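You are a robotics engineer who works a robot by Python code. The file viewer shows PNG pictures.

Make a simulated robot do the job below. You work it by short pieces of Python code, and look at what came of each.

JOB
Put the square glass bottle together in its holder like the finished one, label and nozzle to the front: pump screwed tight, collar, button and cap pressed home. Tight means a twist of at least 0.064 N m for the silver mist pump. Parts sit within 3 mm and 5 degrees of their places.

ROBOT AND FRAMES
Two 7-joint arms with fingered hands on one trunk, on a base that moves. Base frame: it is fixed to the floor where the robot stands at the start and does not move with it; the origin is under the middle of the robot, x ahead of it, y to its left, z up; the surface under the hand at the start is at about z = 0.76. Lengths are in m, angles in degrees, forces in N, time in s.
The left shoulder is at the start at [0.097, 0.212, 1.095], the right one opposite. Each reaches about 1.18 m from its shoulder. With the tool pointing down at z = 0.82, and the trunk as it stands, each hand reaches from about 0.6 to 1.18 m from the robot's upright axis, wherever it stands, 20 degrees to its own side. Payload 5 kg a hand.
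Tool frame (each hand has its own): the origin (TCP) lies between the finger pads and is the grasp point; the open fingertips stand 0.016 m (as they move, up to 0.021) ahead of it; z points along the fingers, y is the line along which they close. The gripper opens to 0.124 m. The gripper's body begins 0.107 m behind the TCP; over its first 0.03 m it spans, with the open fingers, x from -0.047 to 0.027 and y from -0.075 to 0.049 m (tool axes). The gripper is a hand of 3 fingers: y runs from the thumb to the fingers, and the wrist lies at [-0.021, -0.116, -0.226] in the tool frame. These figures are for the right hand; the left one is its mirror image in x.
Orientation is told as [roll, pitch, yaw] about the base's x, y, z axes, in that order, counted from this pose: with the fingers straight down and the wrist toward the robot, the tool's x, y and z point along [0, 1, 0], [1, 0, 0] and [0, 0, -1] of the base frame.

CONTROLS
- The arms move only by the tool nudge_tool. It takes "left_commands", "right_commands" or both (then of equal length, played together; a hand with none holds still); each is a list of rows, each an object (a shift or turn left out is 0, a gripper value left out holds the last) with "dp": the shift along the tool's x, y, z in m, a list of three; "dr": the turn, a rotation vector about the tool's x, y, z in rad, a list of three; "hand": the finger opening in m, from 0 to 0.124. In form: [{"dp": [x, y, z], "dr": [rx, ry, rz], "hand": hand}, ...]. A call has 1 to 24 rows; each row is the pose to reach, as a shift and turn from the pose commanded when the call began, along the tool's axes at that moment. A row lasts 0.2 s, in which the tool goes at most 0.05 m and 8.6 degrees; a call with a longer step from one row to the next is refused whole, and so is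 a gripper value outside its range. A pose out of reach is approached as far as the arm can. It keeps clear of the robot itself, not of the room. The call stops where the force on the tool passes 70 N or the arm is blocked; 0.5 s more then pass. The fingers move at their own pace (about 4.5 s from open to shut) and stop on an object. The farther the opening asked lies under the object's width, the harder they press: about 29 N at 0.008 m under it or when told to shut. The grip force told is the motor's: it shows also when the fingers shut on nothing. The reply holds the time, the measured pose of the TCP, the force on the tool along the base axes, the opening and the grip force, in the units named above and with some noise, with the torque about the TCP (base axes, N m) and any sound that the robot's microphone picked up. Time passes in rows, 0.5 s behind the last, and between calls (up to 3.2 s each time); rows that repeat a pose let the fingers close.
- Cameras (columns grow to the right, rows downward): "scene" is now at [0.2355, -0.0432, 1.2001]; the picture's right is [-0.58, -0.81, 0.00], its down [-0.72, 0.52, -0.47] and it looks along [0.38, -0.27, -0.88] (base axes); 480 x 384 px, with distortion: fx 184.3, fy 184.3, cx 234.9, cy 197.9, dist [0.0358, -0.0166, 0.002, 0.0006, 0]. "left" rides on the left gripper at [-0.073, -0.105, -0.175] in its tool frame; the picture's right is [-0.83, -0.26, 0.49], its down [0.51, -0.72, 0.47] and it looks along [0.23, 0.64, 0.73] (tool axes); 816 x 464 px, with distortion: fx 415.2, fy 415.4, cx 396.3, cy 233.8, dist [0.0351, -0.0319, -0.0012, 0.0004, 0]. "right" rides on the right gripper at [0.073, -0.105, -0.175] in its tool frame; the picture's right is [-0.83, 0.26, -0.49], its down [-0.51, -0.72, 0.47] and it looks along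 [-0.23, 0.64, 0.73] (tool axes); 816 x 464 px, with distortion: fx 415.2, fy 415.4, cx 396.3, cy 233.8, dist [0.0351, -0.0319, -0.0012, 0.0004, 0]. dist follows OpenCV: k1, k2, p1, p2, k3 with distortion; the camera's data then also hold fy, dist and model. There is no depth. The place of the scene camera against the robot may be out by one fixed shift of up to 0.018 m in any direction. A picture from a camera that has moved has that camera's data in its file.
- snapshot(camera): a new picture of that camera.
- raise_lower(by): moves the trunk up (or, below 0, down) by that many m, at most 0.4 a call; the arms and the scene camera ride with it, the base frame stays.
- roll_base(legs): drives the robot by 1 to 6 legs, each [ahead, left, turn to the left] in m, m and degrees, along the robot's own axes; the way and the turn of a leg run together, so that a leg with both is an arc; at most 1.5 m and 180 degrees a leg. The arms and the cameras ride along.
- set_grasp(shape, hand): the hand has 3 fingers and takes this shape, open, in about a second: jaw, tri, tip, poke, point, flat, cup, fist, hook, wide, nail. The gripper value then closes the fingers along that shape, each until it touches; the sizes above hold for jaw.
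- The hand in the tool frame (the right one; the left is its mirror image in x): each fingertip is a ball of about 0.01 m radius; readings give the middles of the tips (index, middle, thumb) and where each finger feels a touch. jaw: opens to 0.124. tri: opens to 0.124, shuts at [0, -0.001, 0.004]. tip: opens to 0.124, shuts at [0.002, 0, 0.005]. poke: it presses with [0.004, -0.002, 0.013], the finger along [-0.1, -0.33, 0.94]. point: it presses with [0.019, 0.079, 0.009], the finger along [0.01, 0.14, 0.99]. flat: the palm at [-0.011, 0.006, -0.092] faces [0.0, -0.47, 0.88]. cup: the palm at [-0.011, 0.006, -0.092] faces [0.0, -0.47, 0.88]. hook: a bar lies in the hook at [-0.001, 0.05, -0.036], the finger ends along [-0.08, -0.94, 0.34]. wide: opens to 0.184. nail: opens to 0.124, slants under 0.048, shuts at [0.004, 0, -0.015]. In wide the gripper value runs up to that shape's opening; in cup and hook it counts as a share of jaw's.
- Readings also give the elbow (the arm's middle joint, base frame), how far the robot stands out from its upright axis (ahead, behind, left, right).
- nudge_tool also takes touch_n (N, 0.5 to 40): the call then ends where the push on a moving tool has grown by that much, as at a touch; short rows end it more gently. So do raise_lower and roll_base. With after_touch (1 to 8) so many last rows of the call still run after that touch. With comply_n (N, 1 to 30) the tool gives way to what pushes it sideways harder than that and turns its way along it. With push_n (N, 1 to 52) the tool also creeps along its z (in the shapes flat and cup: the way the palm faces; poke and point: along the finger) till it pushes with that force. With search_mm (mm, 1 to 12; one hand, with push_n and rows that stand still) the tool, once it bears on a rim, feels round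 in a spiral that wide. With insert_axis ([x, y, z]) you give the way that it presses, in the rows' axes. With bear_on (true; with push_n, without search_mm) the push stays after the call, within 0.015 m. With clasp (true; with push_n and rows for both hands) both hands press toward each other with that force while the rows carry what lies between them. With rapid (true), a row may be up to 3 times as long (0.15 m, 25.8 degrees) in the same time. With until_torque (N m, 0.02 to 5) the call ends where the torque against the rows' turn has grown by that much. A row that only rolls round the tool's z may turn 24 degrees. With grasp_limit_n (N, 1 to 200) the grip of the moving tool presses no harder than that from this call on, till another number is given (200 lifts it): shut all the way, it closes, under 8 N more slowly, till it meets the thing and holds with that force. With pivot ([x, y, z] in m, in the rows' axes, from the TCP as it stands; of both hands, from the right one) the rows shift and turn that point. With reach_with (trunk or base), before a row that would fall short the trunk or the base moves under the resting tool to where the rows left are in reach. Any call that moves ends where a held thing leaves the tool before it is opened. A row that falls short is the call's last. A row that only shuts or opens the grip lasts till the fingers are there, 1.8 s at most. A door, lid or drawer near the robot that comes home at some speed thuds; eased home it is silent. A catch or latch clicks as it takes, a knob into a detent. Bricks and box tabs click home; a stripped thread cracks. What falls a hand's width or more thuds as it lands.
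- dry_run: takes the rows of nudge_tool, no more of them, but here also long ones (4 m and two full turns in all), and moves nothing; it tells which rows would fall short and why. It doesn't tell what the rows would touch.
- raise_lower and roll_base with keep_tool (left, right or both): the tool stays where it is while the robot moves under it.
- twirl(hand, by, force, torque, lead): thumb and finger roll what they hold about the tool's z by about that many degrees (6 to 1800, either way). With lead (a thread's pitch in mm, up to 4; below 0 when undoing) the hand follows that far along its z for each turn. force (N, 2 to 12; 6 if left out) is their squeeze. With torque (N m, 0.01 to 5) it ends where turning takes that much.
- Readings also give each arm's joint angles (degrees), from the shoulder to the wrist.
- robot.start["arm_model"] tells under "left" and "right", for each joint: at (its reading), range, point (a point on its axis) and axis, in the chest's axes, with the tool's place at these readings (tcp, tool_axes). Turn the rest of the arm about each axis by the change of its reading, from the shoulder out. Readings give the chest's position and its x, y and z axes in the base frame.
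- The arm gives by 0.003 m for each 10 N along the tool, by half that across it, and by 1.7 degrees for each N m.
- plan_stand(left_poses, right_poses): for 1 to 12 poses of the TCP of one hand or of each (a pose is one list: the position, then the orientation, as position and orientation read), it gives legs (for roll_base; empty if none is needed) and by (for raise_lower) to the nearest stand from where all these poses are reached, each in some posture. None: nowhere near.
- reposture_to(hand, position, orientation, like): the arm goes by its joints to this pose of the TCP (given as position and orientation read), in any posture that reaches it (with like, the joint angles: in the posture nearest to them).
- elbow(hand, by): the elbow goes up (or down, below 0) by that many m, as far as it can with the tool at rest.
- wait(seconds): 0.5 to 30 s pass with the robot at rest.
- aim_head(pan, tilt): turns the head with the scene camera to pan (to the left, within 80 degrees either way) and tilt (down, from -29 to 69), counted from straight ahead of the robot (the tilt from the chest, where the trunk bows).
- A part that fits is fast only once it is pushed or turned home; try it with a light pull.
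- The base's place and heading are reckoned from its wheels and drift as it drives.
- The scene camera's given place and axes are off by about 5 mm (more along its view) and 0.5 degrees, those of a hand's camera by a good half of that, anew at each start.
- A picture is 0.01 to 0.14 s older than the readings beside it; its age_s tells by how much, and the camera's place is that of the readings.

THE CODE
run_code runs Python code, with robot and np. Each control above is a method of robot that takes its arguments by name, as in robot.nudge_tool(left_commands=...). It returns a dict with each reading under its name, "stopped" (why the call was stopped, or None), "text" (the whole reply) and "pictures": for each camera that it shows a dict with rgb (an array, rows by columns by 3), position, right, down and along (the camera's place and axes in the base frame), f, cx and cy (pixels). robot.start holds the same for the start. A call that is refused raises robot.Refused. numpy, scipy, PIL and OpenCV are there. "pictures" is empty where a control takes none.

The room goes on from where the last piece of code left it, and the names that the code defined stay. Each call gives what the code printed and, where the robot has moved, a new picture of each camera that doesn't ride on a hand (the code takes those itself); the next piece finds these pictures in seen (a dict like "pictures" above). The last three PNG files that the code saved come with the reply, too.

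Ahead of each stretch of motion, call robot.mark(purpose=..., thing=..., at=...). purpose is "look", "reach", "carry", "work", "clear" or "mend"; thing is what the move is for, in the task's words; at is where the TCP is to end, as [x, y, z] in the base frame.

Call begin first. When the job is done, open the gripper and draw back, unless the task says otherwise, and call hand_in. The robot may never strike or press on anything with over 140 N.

Request:
begin()

```text
The code runs in /workdir/runs/start0.
t: 0.0
left_position: [0.7496, -0.054, 1.0035]
left_orientation: [0.0, -0.1, 0.0]
left_force: [-0.5, 0.0, 0.2]
left_moment: [0.03, 0.02, 0.02]
left_width: 0.1238
left_grip_force: 0.1
left_shape: jaw
left_fingertips: [[-0.0087, 0.0709, 0.0038], [0.0157, 0.0722, 0.005], [-0.0003, -0.0718, 0.0019]]
left_joint angles: [106.3, 15.1, -49.4, 107.2, 38.3, -115.2, 59.1]
left_elbow: [0.5497, 0.3083, 0.9622]
right_position: [0.4245, -0.5715, 1.0063]
right_orientation: [0.2, -0.1, 0.1]
right_force: [1.0, 0.0, -0.1]
right_moment: [-0.01, 0.03, -0.03]
right_width: 0.1237
right_grip_force: 0.1
right_shape: jaw
right_fingertips: [[0.0088, 0.0707, 0.0043], [-0.0156, 0.0719, 0.0053], [-0.0006, -0.0716, 0.0025]]
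right_joint angles: [80.9, 136.5, -52.1, 129.7, 116.7, -36.4, -0.3]
right_elbow: [-0.1197, -0.5627, 1.3439]
trunk travel left (down, up): [-0.284, 0.279]
robot x, y, heading: [-0.0019, 0.0017, -0.0]
stands out: [0.845, 0.296, 0.394, 0.667]
chest position: [0.0813, -0.0002, 1.1076]
chest axes: [[0.812, 0.0, -0.5836], [0.0, 1.0, 0.0], [0.5836, 0.0, 0.812]]
head pan, tilt: [-35.6, 62.2]
at 0 s; pictures: scene
```

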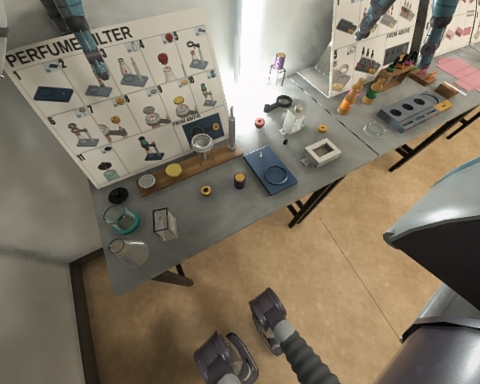

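```python
from PIL import Image
import cv2, json
print(robot.start.keys())
print(robot.start['text'])
p=robot.start['pictures']['scene']
print({k:v for k,v in p.items() if k!='rgb'})
def save(p,name,s=1,box=None):
    im=Image.fromarray(p['rgb'] if isinstance(p,dict) else p)
    if box: im=im.crop(box)
    im=im.resize((int(im.width*s),int(im.height*s)),Image.LANCZOS); im.save(name)
save(p,'scene.png',3)
L=robot.snapshot(camera='left');R=robot.snapshot(camera='right')
print(L['text'])
save(L['pictures']['left'],'l.png',1.5);save(R['pictures']['right'],'r.png',1.5)
print(robot.start['arm_model'])
```

```text
dict_keys(['stopped', 'text', 't', 'left_position', 'left_orientation', 'left_force', 'left_moment', 'left_width', 'left_grip_force', 'left_shape', 'left_fingertips', 'left_joint angles', 'left_elbow', 'right_position', 'right_orientation', 'right_force', 'right_moment', 'right_width', 'right_grip_force', 'right_shape', 'right_fingertips', 'right_joint angles', 'right_elbow', 'trunk travel left (down, up)', 'robot x, y, heading', 'stands out', 'chest position', 'chest axes', 'head pan, tilt', 'pictures', 'arm_model'])
t: 0.0
left_position: [0.7496, -0.054, 1.0035]
left_orientation: [0.0, -0.1, 0.0]
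left_force: [-0.5, 0.0, 0.2]
left_moment: [0.03, 0.02, 0.02]
left_width: 0.1238
left_grip_force: 0.1
left_shape: jaw
left_fingertips: [[-0.0087, 0.0709, 0.0038], [0.0157, 0.0722, 0.005], [-0.0003, -0.0718, 0.0019]]
left_joint angles: [106.3, 15.1, -49.4, 107.2, 38.3, -115.2, 59.1]
left_elbow: [0.5497, 0.3083, 0.9622]
right_position: [0.4245, -0.5715, 1.0063]
right_orientation: [0.2, -0.1, 0.1]
right_force: [1.0, 0.0, -0.1]
right_moment: [-0.01, 0.03, -0.03]
right_width: 0.1237
right_grip_force: 0.1
right_shape: jaw
right_fingertips: [[0.0088, 0.0707, 0.0043], [-0.0156, 0.0719, 0.0053], [-0.0006, -0.0716, 0.0025]]
right_joint angles: [80.9, 136.5, -52.1, 129.7, 116.7, -36.4, -0.3]
right_elbow: [-0.1197, -0.5627, 1.3439]
trunk travel left (down, up): [-0.284, 0.279]
robot x, y, heading: [-0.0019, 0.0017, -0.0]
stands out: [0.845, 0.296, 0.394, 0.667]
chest position: [0.0813, -0.0002, 1.1076]
chest axes: [[0.812, 0.0, -0.5836], [0.0, 1.0, 0.0], [0.5836, 0.0, 0.812]]
head pan, tilt: [-35.6, 62.2]
{'position': array([ 0.2355, -0.0432,  1.2001]), 'right': array([-0.5826, -0.8128,  0.    ]), 'down': array([-0.7192,  0.5154, -0.466 ]), 'along': array([ 0.3787, -0.2715, -0.8848]), 'f': 184.3, 'cx': 234.9, 'cy': 197.9, 'fy': 184.3, 'dist': array([ 0.0358, -0.0166,  0.002 ,  0.0006,  0.    ]), 'model': 'radial', 'age_s': 0.046}
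taken
{'left': {'at': [106.26, 15.06, -49.38, 107.21, 38.26, -115.17, 59.14], 'range': [[-66.0, 170.0], [-23.0, 147.0], [-147.0, 147.0], [2.0, 144.0], [-164.0, 164.0], [-115.0, 115.0], [-172.0, 172.0]], 'point': [[0.02, 0.1279, 0.0], [0.02, 0.2117, 0.0], [0.153, 0.249, 0.0388], [0.4637, 0.3097, 0.1538], [0.4578, 0.201, 0.2508], [0.3774, -0.0324, 0.4219], [0.4299, -0.0323, 0.4055]], 'axis': [[0.0, -1.0, 0.0], [-0.28, 0.0, 0.96], [-0.927, -0.2598, -0.2704], [0.3749, -0.6287, -0.6813], [0.2677, 0.777, -0.5697], [-0.2552, -0.513, -0.8196], [-0.9547, -0.0003, 0.2975]], 'slides': [False, False, False, False, False, False, False], 'tcp': [0.603, -0.0536, 0.3063], 'tool_axes': [[-0.0003, 1.0, 0.0], [0.8122, 0.0003, 0.5834], [0.5834, 0.0002, -0.8122]]}, 'right': {'at': [80.86, 136.51, -52.1, 129.66, 116.73, -36.39, -0.26], 'range': [[-66.0, 170.0], [-23.0, 147.0], [-147.0, 147.0], [2.0, 144.0], [-164.0, 164.0], [-115.0, 115.0], [-172.0, 172.0]], 'point': [[0.02, -0.128, 0.0], [0.02, -0.2117, 0.0], [-0.0828, -0.3105, 0.0165], [-0.2999, -0.5615, 0.0738], [-0.1717, -0.5939, 0.1351], [0.1121, -0.5943, 0.2333], [0.1646, -0.5942, 0.2169]], 'axis': [[0.0, -1.0, 0.0], [-0.1589, 0.0, -0.9873], [-0.7163, -0.6882, 0.1153], [-0.292, 0.4457, 0.8462], [0.9451, -0.0015, 0.3269], [0.0001, -1.0, -0.0048], [0.9547, 0.0015, -0.2975]], 'slides': [False, False, False, False, False, False, False], 'tcp': [0.3377, -0.5726, 0.1177], 'tool_axes': [[-0.0015, 1.0, 0.0004], [0.8121, 0.0009, 0.5835], [0.5835, 0.0012, -0.8121]]}}
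at 0 s; pictures: scene.png, l.png, r.png
```

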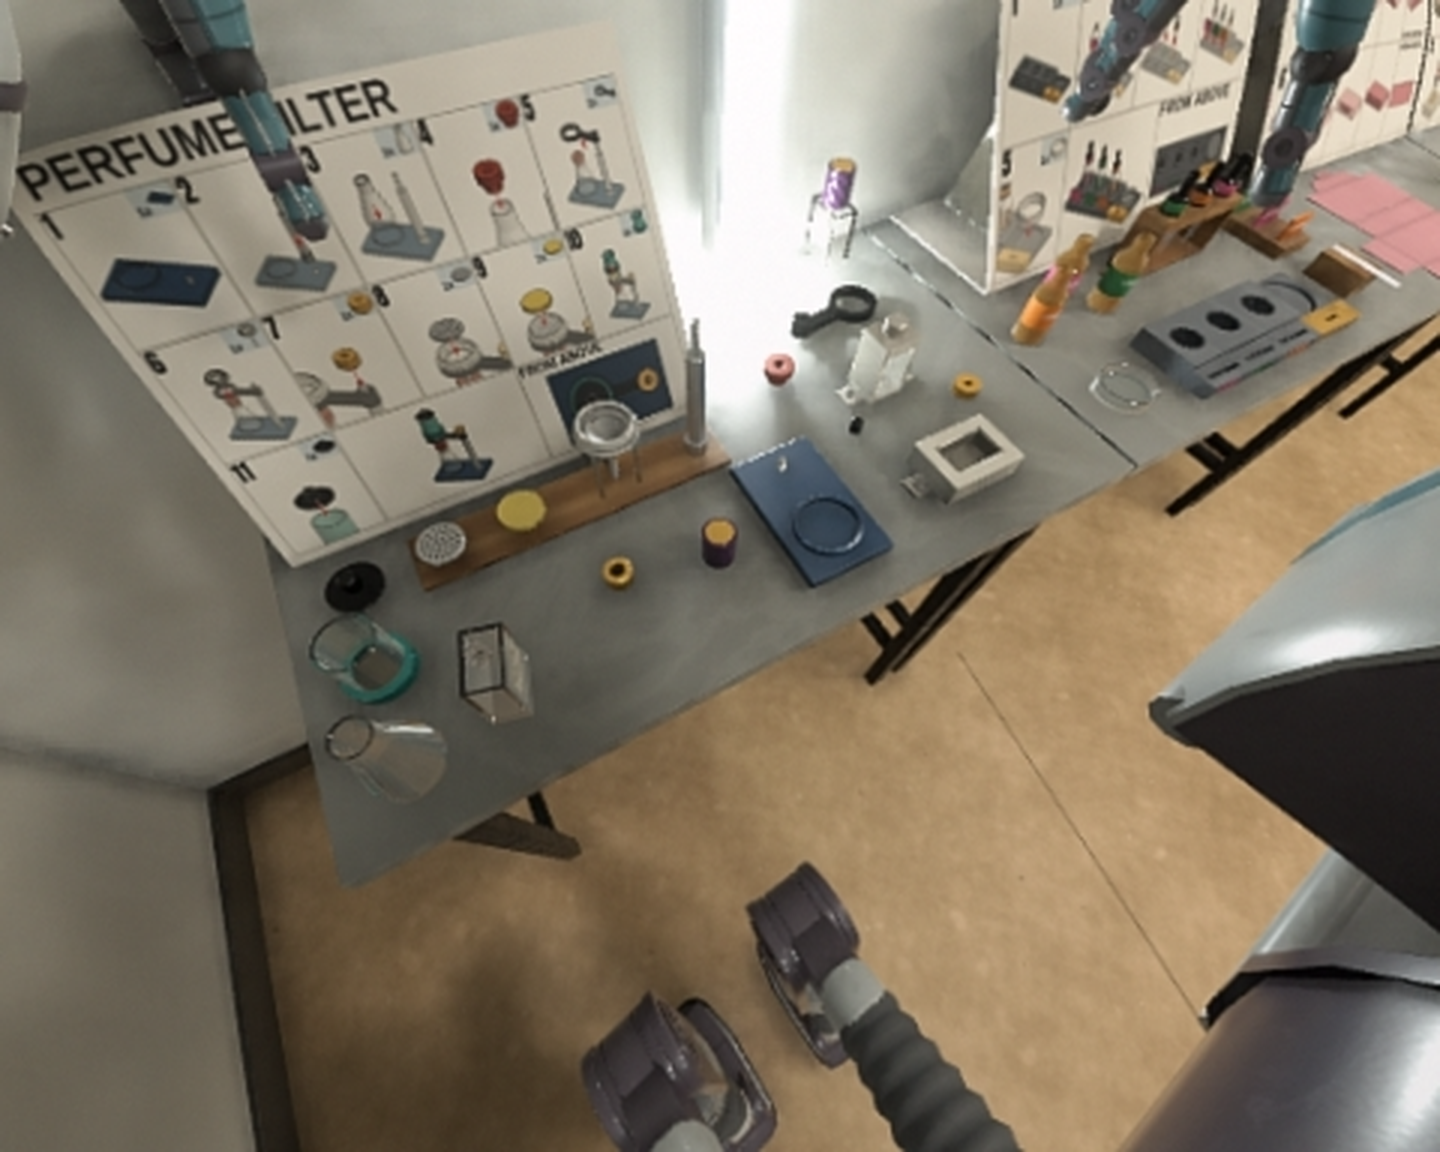

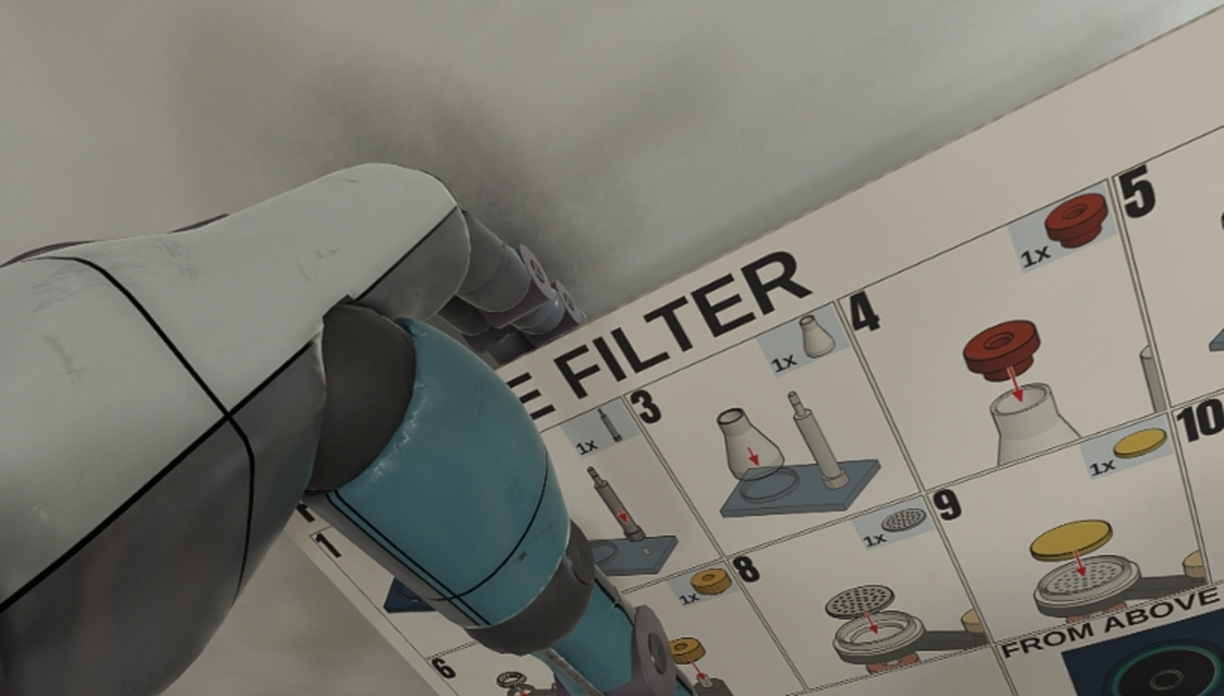

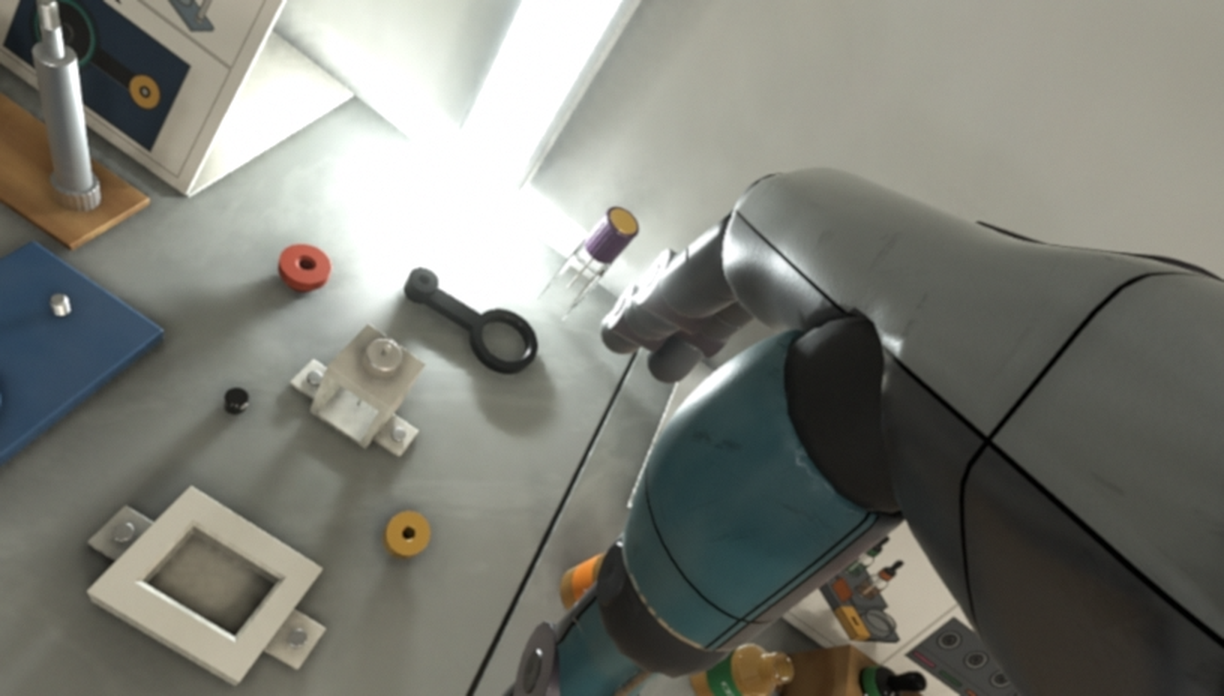

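```python
from scipy.spatial.transform import Rotation as Rot
def ray(p,u,v):
    K=np.array([[p['f'],0,p['cx']],[0,p.get('fy',p['f']),p['cy']],[0,0,1]])
    n=cv2.undistortPoints(np.array([[[u,v]]],float),K,np.array(p['dist'],float))[0,0]
    d=n[0]*np.array(p['right'])+n[1]*np.array(p['down'])+np.array(p['along'])
    return np.array(p['position']),d/np.linalg.norm(d)
def onz(p,u,v,z):
    o,d=ray(p,u,v); return o+d*(z-o[2])/d[2]
def proj(p,X):
    X=np.atleast_2d(np.array(X,float))-np.array(p['position'])
    C=np.stack([X@p['right'],X@p['down'],X@p['along']],1)
    K=np.array([[p['f'],0,p['cx']],[0,p.get('fy',p['f']),p['cy']],[0,0,1]])
    return cv2.projectPoints(C,np.zeros(3),np.zeros(3),K,np.array(p['dist'],float))[0][:,0]
def tri(obs):
    A=np.zeros((3,3));b=np.zeros(3)
    for p,u,v in obs:
        o,d=ray(p,u,v);M=np.eye(3)-np.outer(d,d);A+=M;b+=M@o
    X=np.linalg.solve(A,b)
    return X,[np.round(proj(p,X)[0]-[u,v],1) for p,u,v in obs]
np.set_printoptions(precision=4,suppress=True)
S0=robot.start['pictures']['scene'];R0=R['pictures']['right']
def avg(cam,n=6):
    ps=[robot.snapshot(camera=cam)['pictures'][cam] for i in range(n)]
    p=dict(ps[-1]);p['rgb']=np.clip(np.mean([q['rgb'].astype(float) for q in ps],0)+.5,0,255).astype(np.uint8)
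    for k in ['position','right','down','along']: p[k]=np.mean([q[k] for q in ps],0)
    return p
S0=avg('scene');R0=avg('right')
print({k:v for k,v in R0.items() if k!='rgb'})
for n,s,r in [('nut',(967,383),(408,533)),('button',(855,424),(236,400)),('red',(779,364),(306,264)),('pump',(897,322),(384,353)),('fin cap',(843,163),(622,221)),('holder c',(949,486),(89,592)),('holder c2',(1025,453),(237,683)),('holder c3',(980,414),(322,569)),('holder c4',(914,443),(191,486)),('board corner',(730,462),(73,248))]:
    print(n,tri([(S0,(s[0]+.5)/3-.5,(s[1]+.5)/3-.5),(R0,(r[0]+.5)/1.5-.5,(r[1]+.5)/1.5-.5)]))
save(S0,'scene.png',7,(90,130,270,280))
save(R0,'r.png',4,(40,190,340,464))
save(R0,'r2.png',8,(330,120,450,230))
```

```text
{'position': array([ 0.3192, -0.5005,  1.1805]), 'right': array([ 0.262 , -0.831 ,  0.4909]), 'down': array([-0.7217, -0.5064, -0.4721]), 'along': array([ 0.6408, -0.2306, -0.7323]), 'f': 415.2, 'cx': 396.3, 'cy': 233.8, 'fy': 415.4, 'dist': array([ 0.0351, -0.0319, -0.0012,  0.0004,  0.    ]), 'model': 'radial', 'age_s': 0.048}
nut (array([ 0.4616, -0.5521,  0.7748]), [array([0.4, 0.4]), array([ 0.6, -1.7])])
button (array([ 0.4913, -0.4198,  0.7691]), [array([0.4, 0.4]), array([ 0.8, -1.7])])
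red (array([ 0.597 , -0.4011,  0.7824]), [array([0.2, 0.3]), array([ 0.5, -1. ])])
pump (array([ 0.5266, -0.4824,  0.8407]), [array([-0.1, -0.1]), array([-0.2,  0.4])])
fin cap (array([ 0.7252, -0.5819,  0.8728]), [array([0.2, 0.6]), array([ 0.7, -1.4])])
holder c (array([ 0.3697, -0.4252,  0.7836]), [array([1.4, 1.1]), array([ 3.4, -6.7])])
holder c2 (array([ 0.3556, -0.5078,  0.7895]), [array([0.8, 0.5]), array([ 1.5, -3.8])])
holder c3 (array([ 0.4184, -0.5164,  0.7857]), [array([0.3, 0.3]), array([ 0.5, -1.3])])
holder c4 (array([ 0.4288, -0.4336,  0.7871]), [array([0.3, 0.3]), array([ 0.7, -1.4])])
board corner (array([ 0.5324, -0.287 ,  0.7624]), [array([0.1, 0.2]), array([ 0.2, -0.5])])
at 0 s; pictures: scene.png, r.png, r2.png
```

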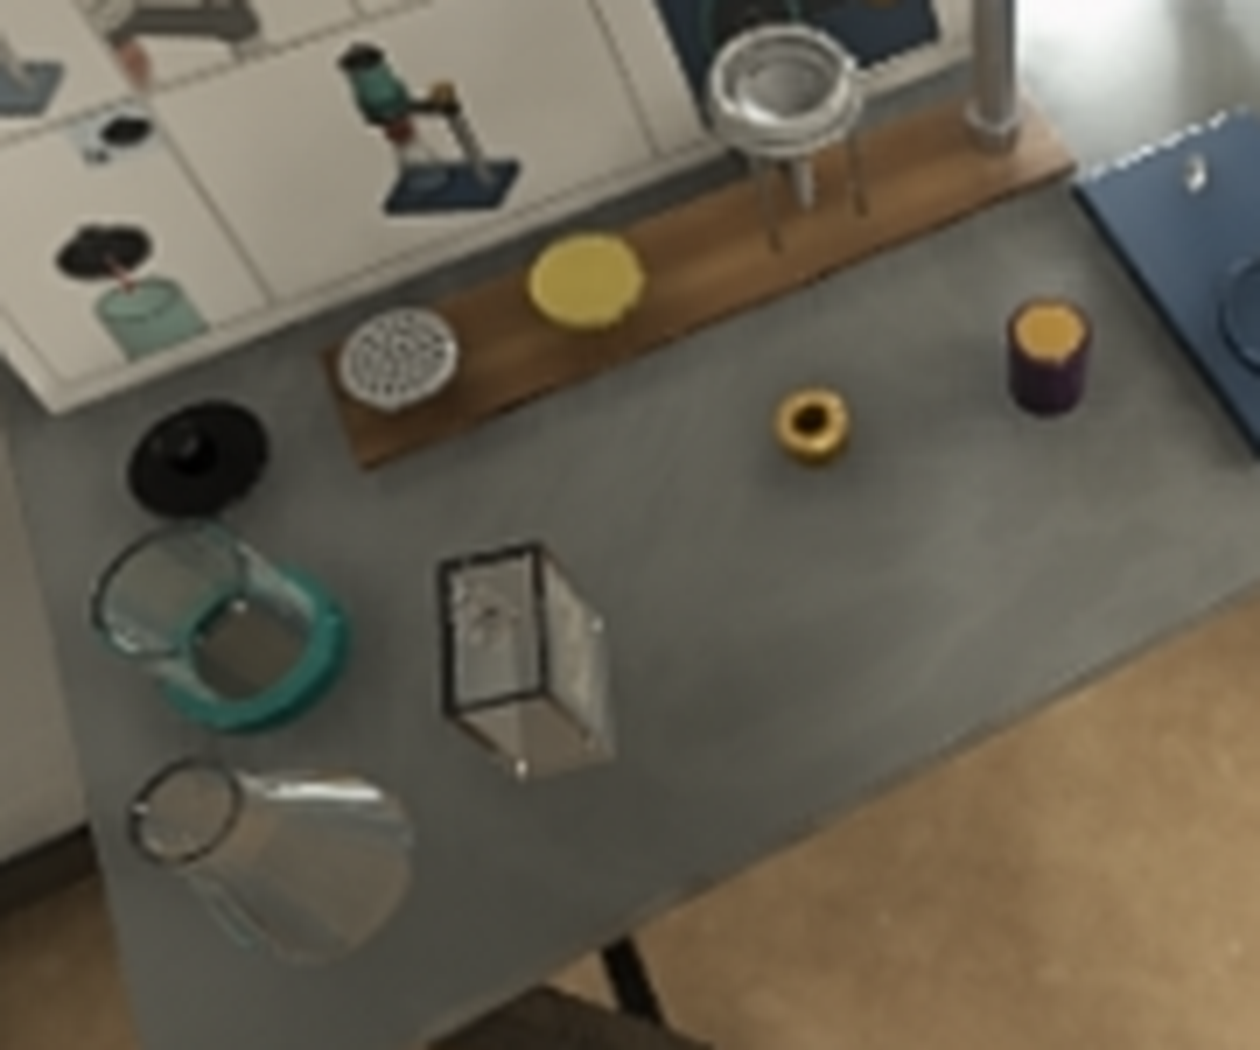

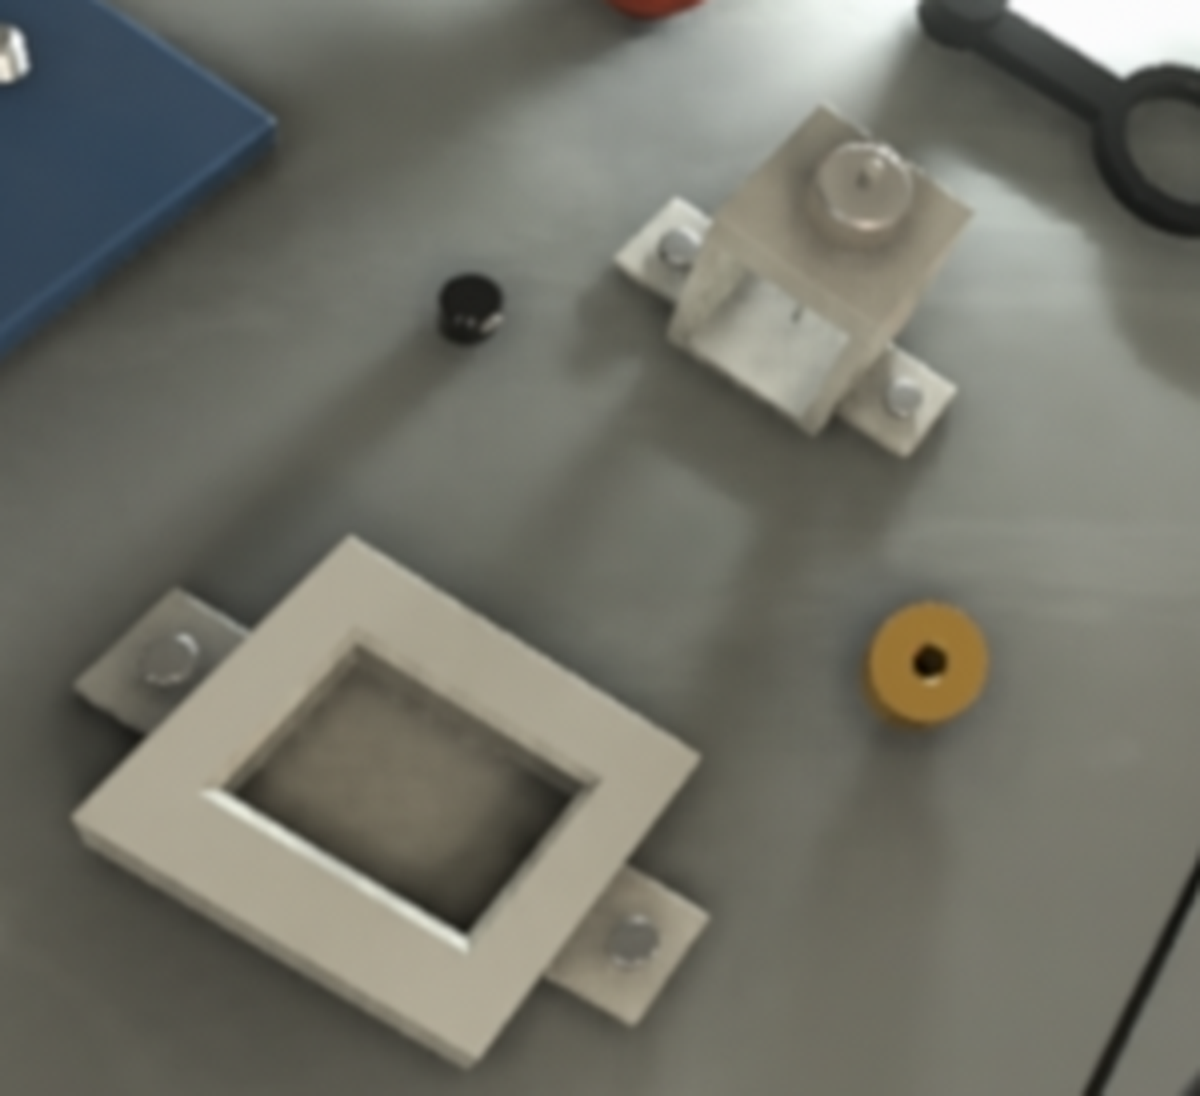

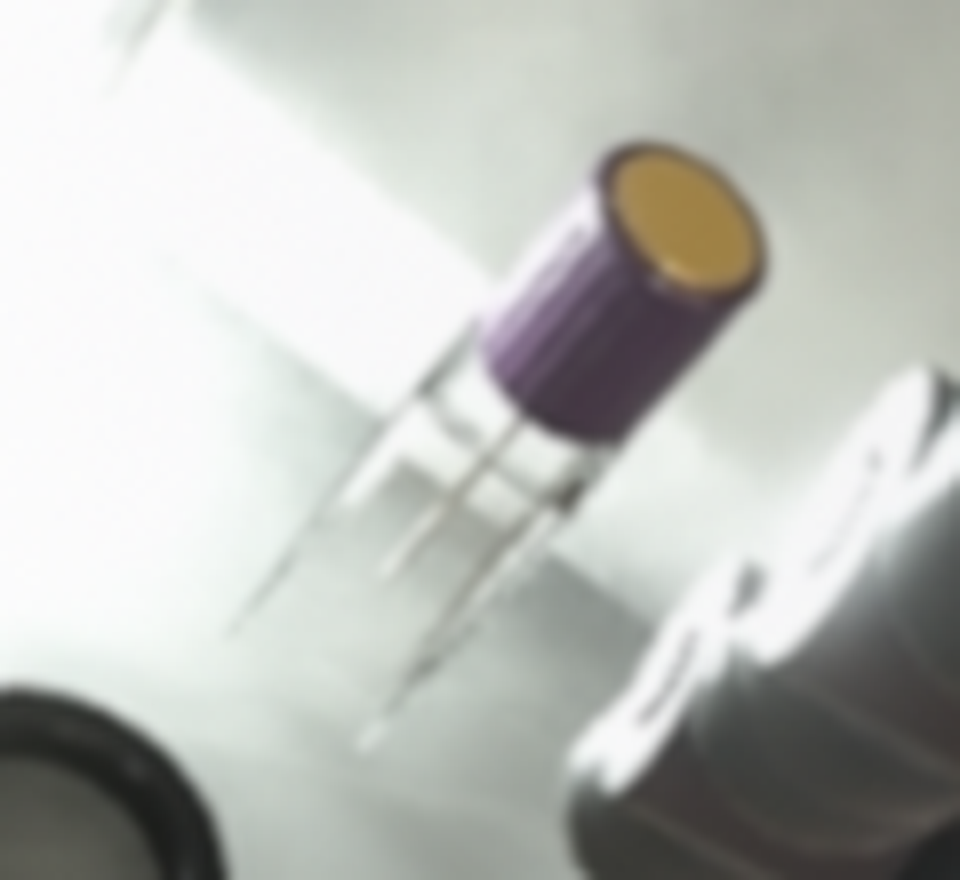

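```python
from PIL import ImageDraw
def topview(p,z,x0,x1,y0,y1,res=0.001,grid=0.05,name=None):
    xs=np.arange(x1,x0,-res);ys=np.arange(y1,y0,-res)
    Y,X=np.meshgrid(ys,xs)
    P=np.stack([X.ravel(),Y.ravel(),np.full(X.size,z)],1)
    D=P-np.array(p['position'])
    C=np.stack([D@p['right'],D@p['down'],D@p['along']],1)
    x=C[:,0]/C[:,2];y=C[:,1]/C[:,2];r2=x*x+y*y;k1,k2,p1,p2,k3=p['dist']
    xd=x*(1+k1*r2+k2*r2*r2)+2*p1*x*y+p2*(r2+2*x*x);yd=y*(1+k1*r2+k2*r2*r2)+p1*(r2+2*y*y)+2*p2*x*y
    u=xd*p['f']+p['cx'];v=yd*p['fy']+p['cy'];bad=(C[:,2]<=0)|(r2>3.2);u[bad]=-10
    im=cv2.remap(p['rgb'],u.reshape(X.shape).astype(np.float32),v.reshape(X.shape).astype(np.float32),cv2.INTER_CUBIC)
    im=Image.fromarray(im);d=ImageDraw.Draw(im,'RGBA')
    if grid:
        for gx in np.arange(np.ceil(x0/grid)*grid,x1,grid):
            d.line([(0,(x1-gx)/res),(im.width,(x1-gx)/res)],fill=(0,255,255,70));d.text((2,(x1-gx)/res),f'{gx:.3f}',fill=(255,255,0))
        for gy in np.arange(np.ceil(y0/grid)*grid,y1,grid):
            d.line([((y1-gy)/res,0),((y1-gy)/res,im.height)],fill=(0,255,255,70));d.text(((y1-gy)/res+2,2),f'{gy:.3f}',fill=(255,255,0))
    if name: im.save(name)
    return im
topview(S0,0.757,0.2,0.9,-0.8,0.25,0.0008,0.05,'top.png')
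save(S0,'s2.png',10,(240,35,350,180))
save(S0,'s3.png',20,(140,195,190,250))
```

```text
at 0 s; pictures: top.png, s2.png, s3.png
```

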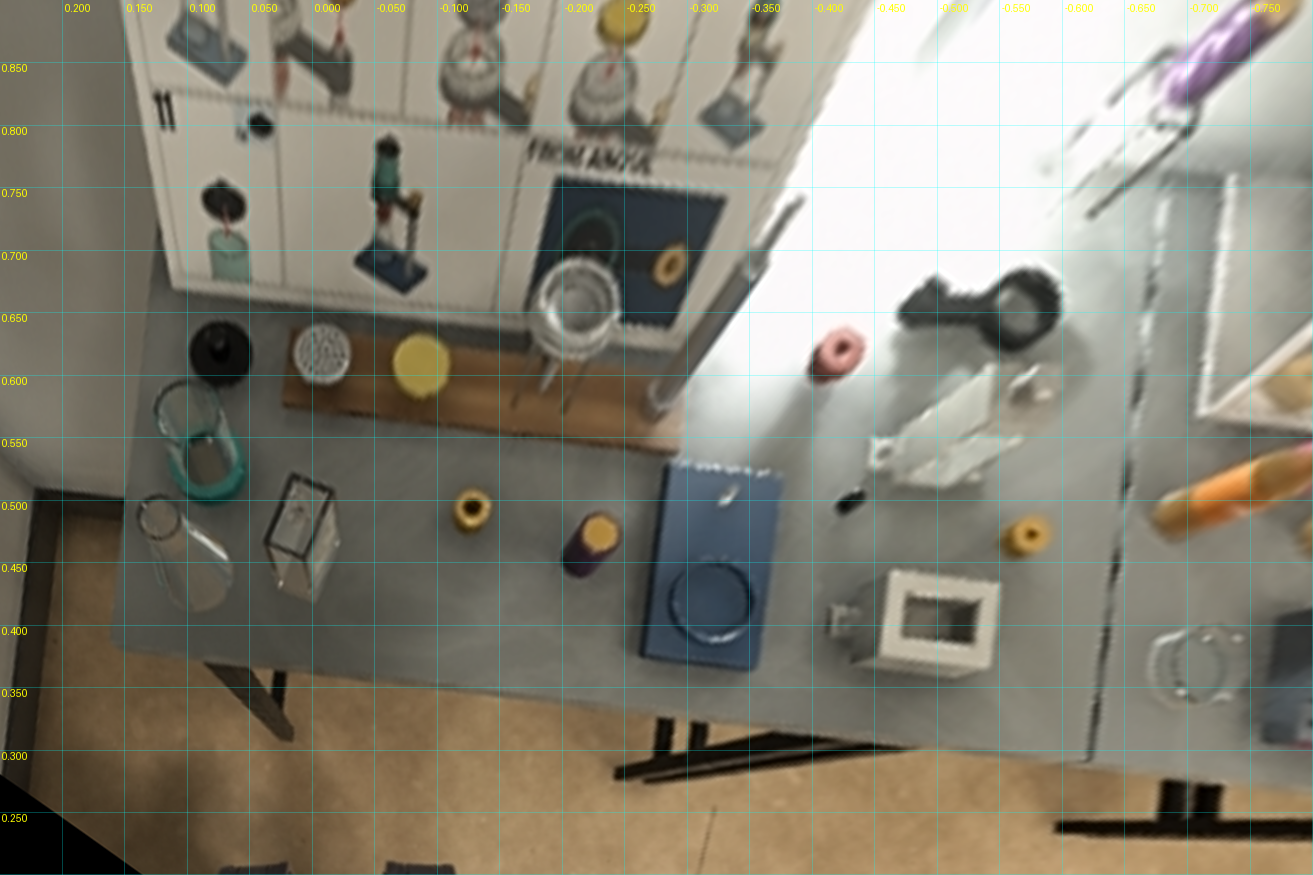

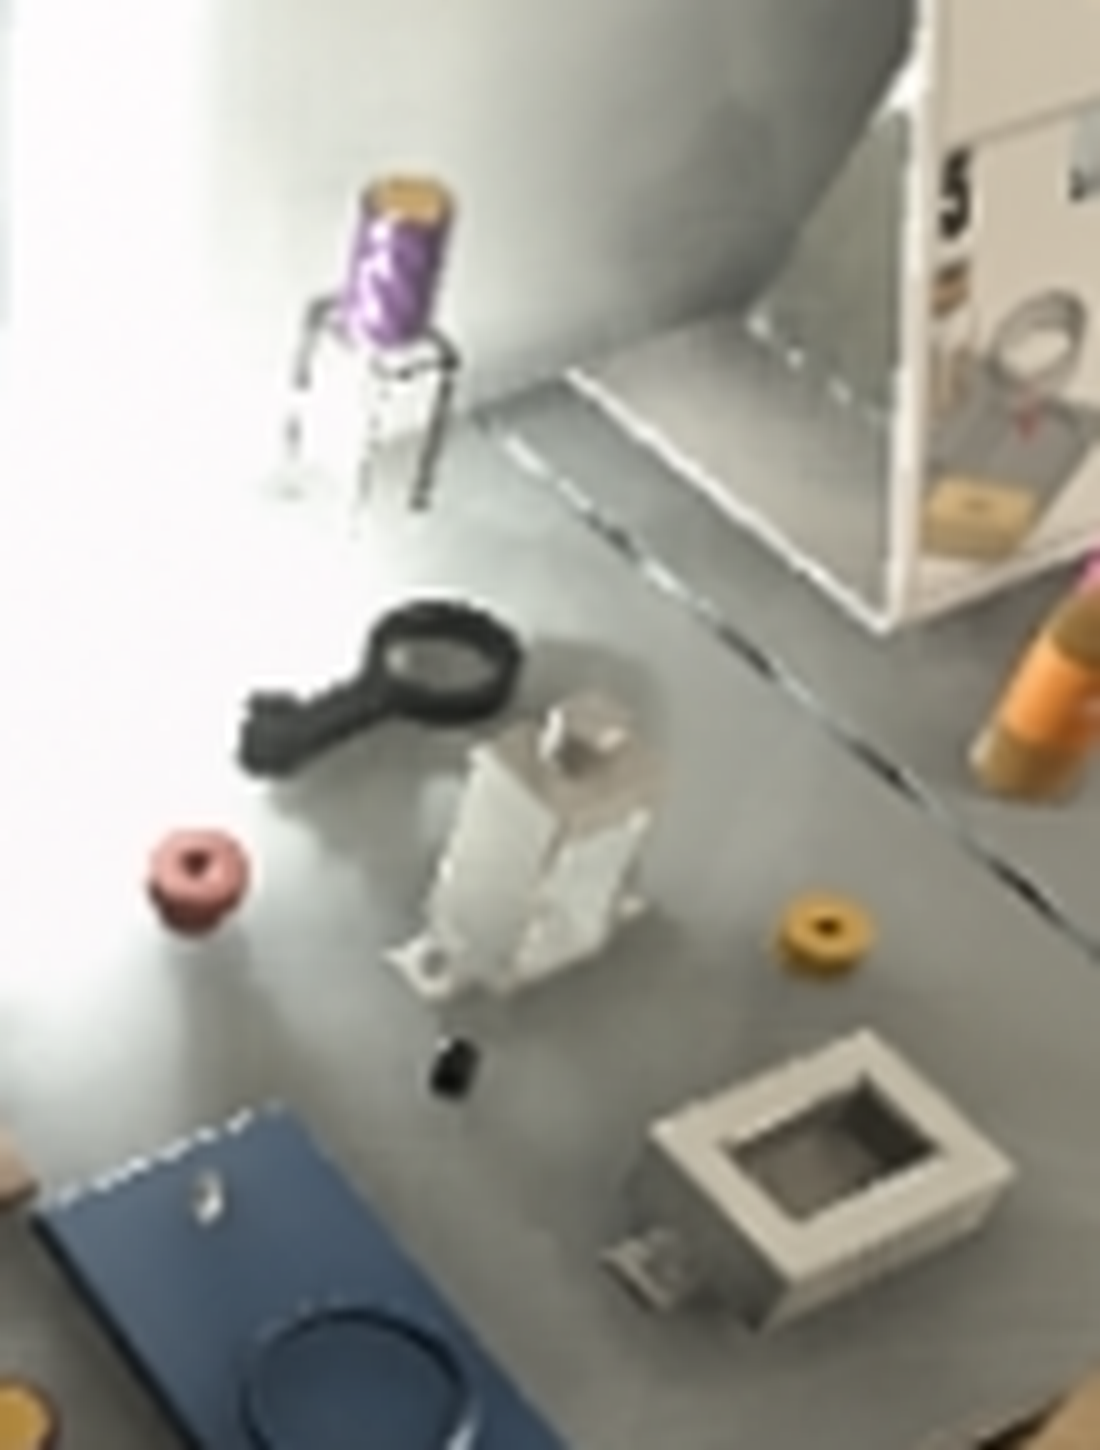

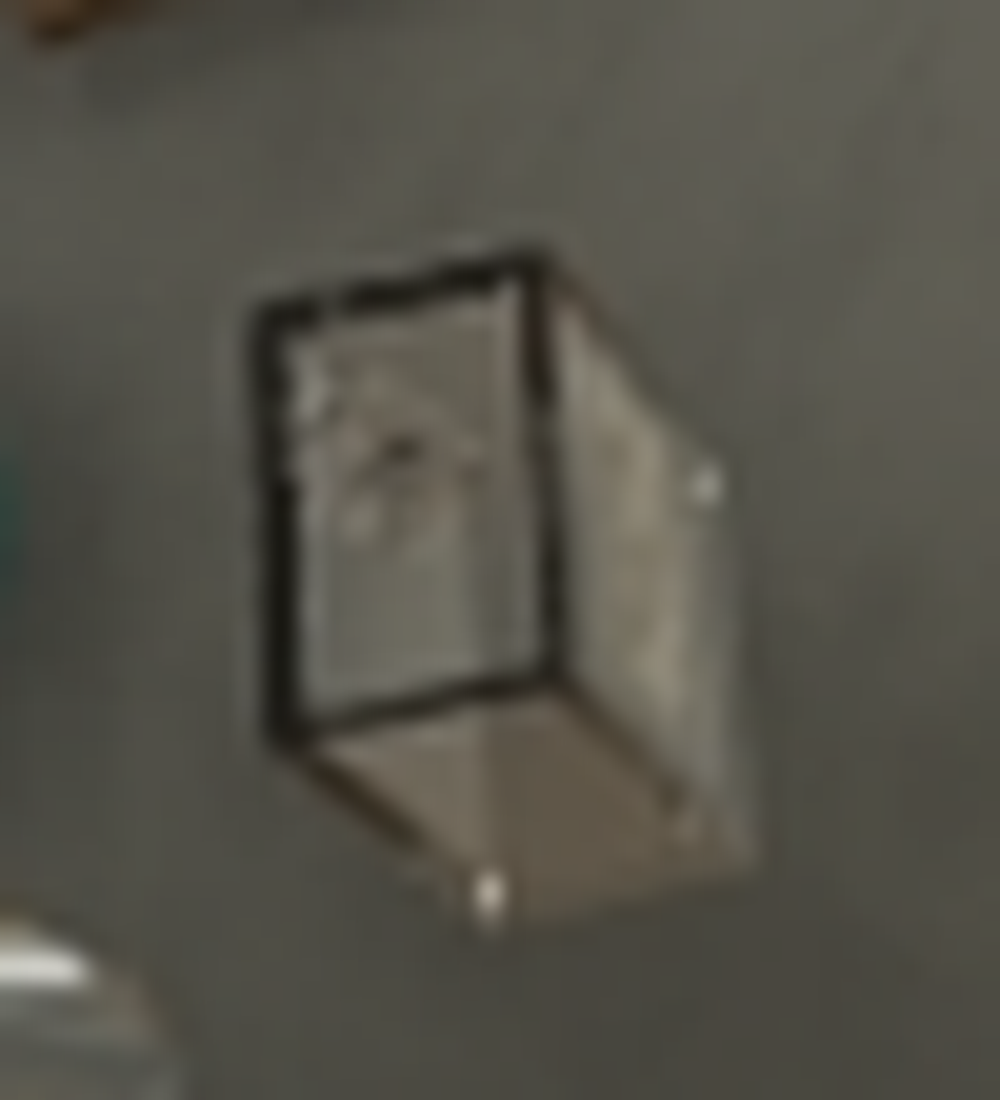

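```python
def s3(u,v): return (140+(u+.5)/20-.5,195+(v+.5)/20-.5)
for z in [0.82,0.83]:
    c=np.array([onz(S0,*s3(*q),z) for q in [(255,310),(545,245),(568,692),(272,750)]])
    print(z,c,c.mean(0),[np.linalg.norm(c[i]-c[(i+1)%4]) for i in range(4)],[np.degrees(np.arctan2(*(c[i]-c[(i+1)%4])[[1,0]])) for i in range(4)])
print('bottom',[onz(S0,*s3(*q),0.757) for q in [(500,935),(765,875),(735,490)]])
print('floor corner',onz(S0,70,264,0.08),onz(S0,88,383,0.08),onz(S0,102,248,0.08))
print('collar',onz(S0,206,190,0.772),'cap',onz(S0,239.5,177,0.795))
# board top
L0=L['pictures']['left']
print('board',tri([(S0,527/3,106/3),(L0,1137/1.5,193/1.5)]),tri([(S0,489/3,175/3),(L0,1002/1.5,349/1.5)]),tri([(S0,47/3,224/3),(L0,327/1.5,547/1.5)]))
RP=[[0.45,0.008,0.81,0,0,67],[0.45,0.008,0.95,0,0,67],[0.393,-0.472,0.815,0,0,-7],[0.393,-0.472,0.95,0,0,-7],[0.527,-0.482,0.835,0,0,-7],[0.491,-0.42,0.77,0,0,0],[0.485,-0.125,0.77,0,0,20],[0.455,-0.215,0.78,0,0,20]]
print(robot.plan_stand(right_poses=RP))
print(robot.plan_stand(right_poses=RP[2:6]))
LP=[[0.45,0.008,0.81,0,0,-23],[0.45,0.008,0.95,0,0,-23],[0.393,-0.472,0.815,0,0,-97],[0.393,-0.472,0.95,0,0,-97],[0.485,-0.125,0.77,0,0,-40],[0.455,-0.215,0.78,0,0,-40]]
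print(robot.plan_stand(left_poses=LP))
print(robot.plan_stand(left_poses=LP[:4],right_poses=RP[2:6]))
```

```text
0.82 [[ 0.4812  0.0084  0.82  ]
 [ 0.4697 -0.0213  0.82  ]
 [ 0.4203 -0.0002  0.82  ]
 [ 0.4328  0.0277  0.82  ]] [0.451  0.0037 0.82  ] [np.float64(0.0318402719189852), np.float64(0.053702548749972115), np.float64(0.03055342735342744), np.float64(0.05219531159602855)] [np.float64(68.77848586035336), np.float64(-23.15009930619672), np.float64(-113.99624202125494), np.float64(158.2464914655721)]
0.83 [[ 0.4748  0.007   0.83  ]
 [ 0.4635 -0.0219  0.83  ]
 [ 0.4155 -0.0013  0.83  ]
 [ 0.4276  0.0259  0.83  ]] [0.4453 0.0024 0.83  ] [np.float64(0.031002590468867223), np.float64(0.05228969558633166), np.float64(0.02974960132466062), np.float64(0.05082211213283387)] [np.float64(68.77848586035327), np.float64(-23.150099306196747), np.float64(-113.99624202125501), np.float64(158.2464914655721)]
bottom [array([0.4281, 0.0269, 0.757 ]), array([ 0.4161, -0.0022,  0.757 ]), array([ 0.4629, -0.022 ,  0.757 ])]
floor corner [0.9181 0.6227 0.08  ] [0.3423 0.6844 0.08  ] [0.9026 0.4491 0.08  ]
collar [ 0.4834 -0.1255  0.772 ] cap [ 0.4525 -0.2137  0.795 ]
board (array([ 0.7508, -0.2403,  0.9915]), [array([-1.1,  1. ]), array([ 8.6, -5.4])]) (array([ 0.7404, -0.1926,  0.9628]), [array([-1.1,  0.5]), array([ 6.2, -2.5])]) (array([0.7897, 0.0799, 0.994 ]), [array([0.9, 0.4]), array([-2.2, -0.1])])
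{'stopped': None, 'text': 'legs: []\nby: 0.2', 'legs': [], 'by': 0.2, 'pictures': {}}
{'stopped': None, 'text': 'legs: [[-0.075, 0.0, 0.0]]\nby: 0.0', 'legs': [[-0.075, 0.0, 0.0]], 'by': 0.0, 'pictures': {}}
{'stopped': None, 'text': 'legs: [[-0.075, 0.0, 0.0]]\nby: 0.0', 'legs': [[-0.075, 0.0, 0.0]], 'by': 0.0, 'pictures': {}}
{'stopped': None, 'text': 'legs: [[-0.075, 0.0, 0.0]]\nby: 0.0', 'legs': [[-0.075, 0.0, 0.0]], 'by': 0.0, 'pictures': {}}
at 0 s; pictures: scene
```

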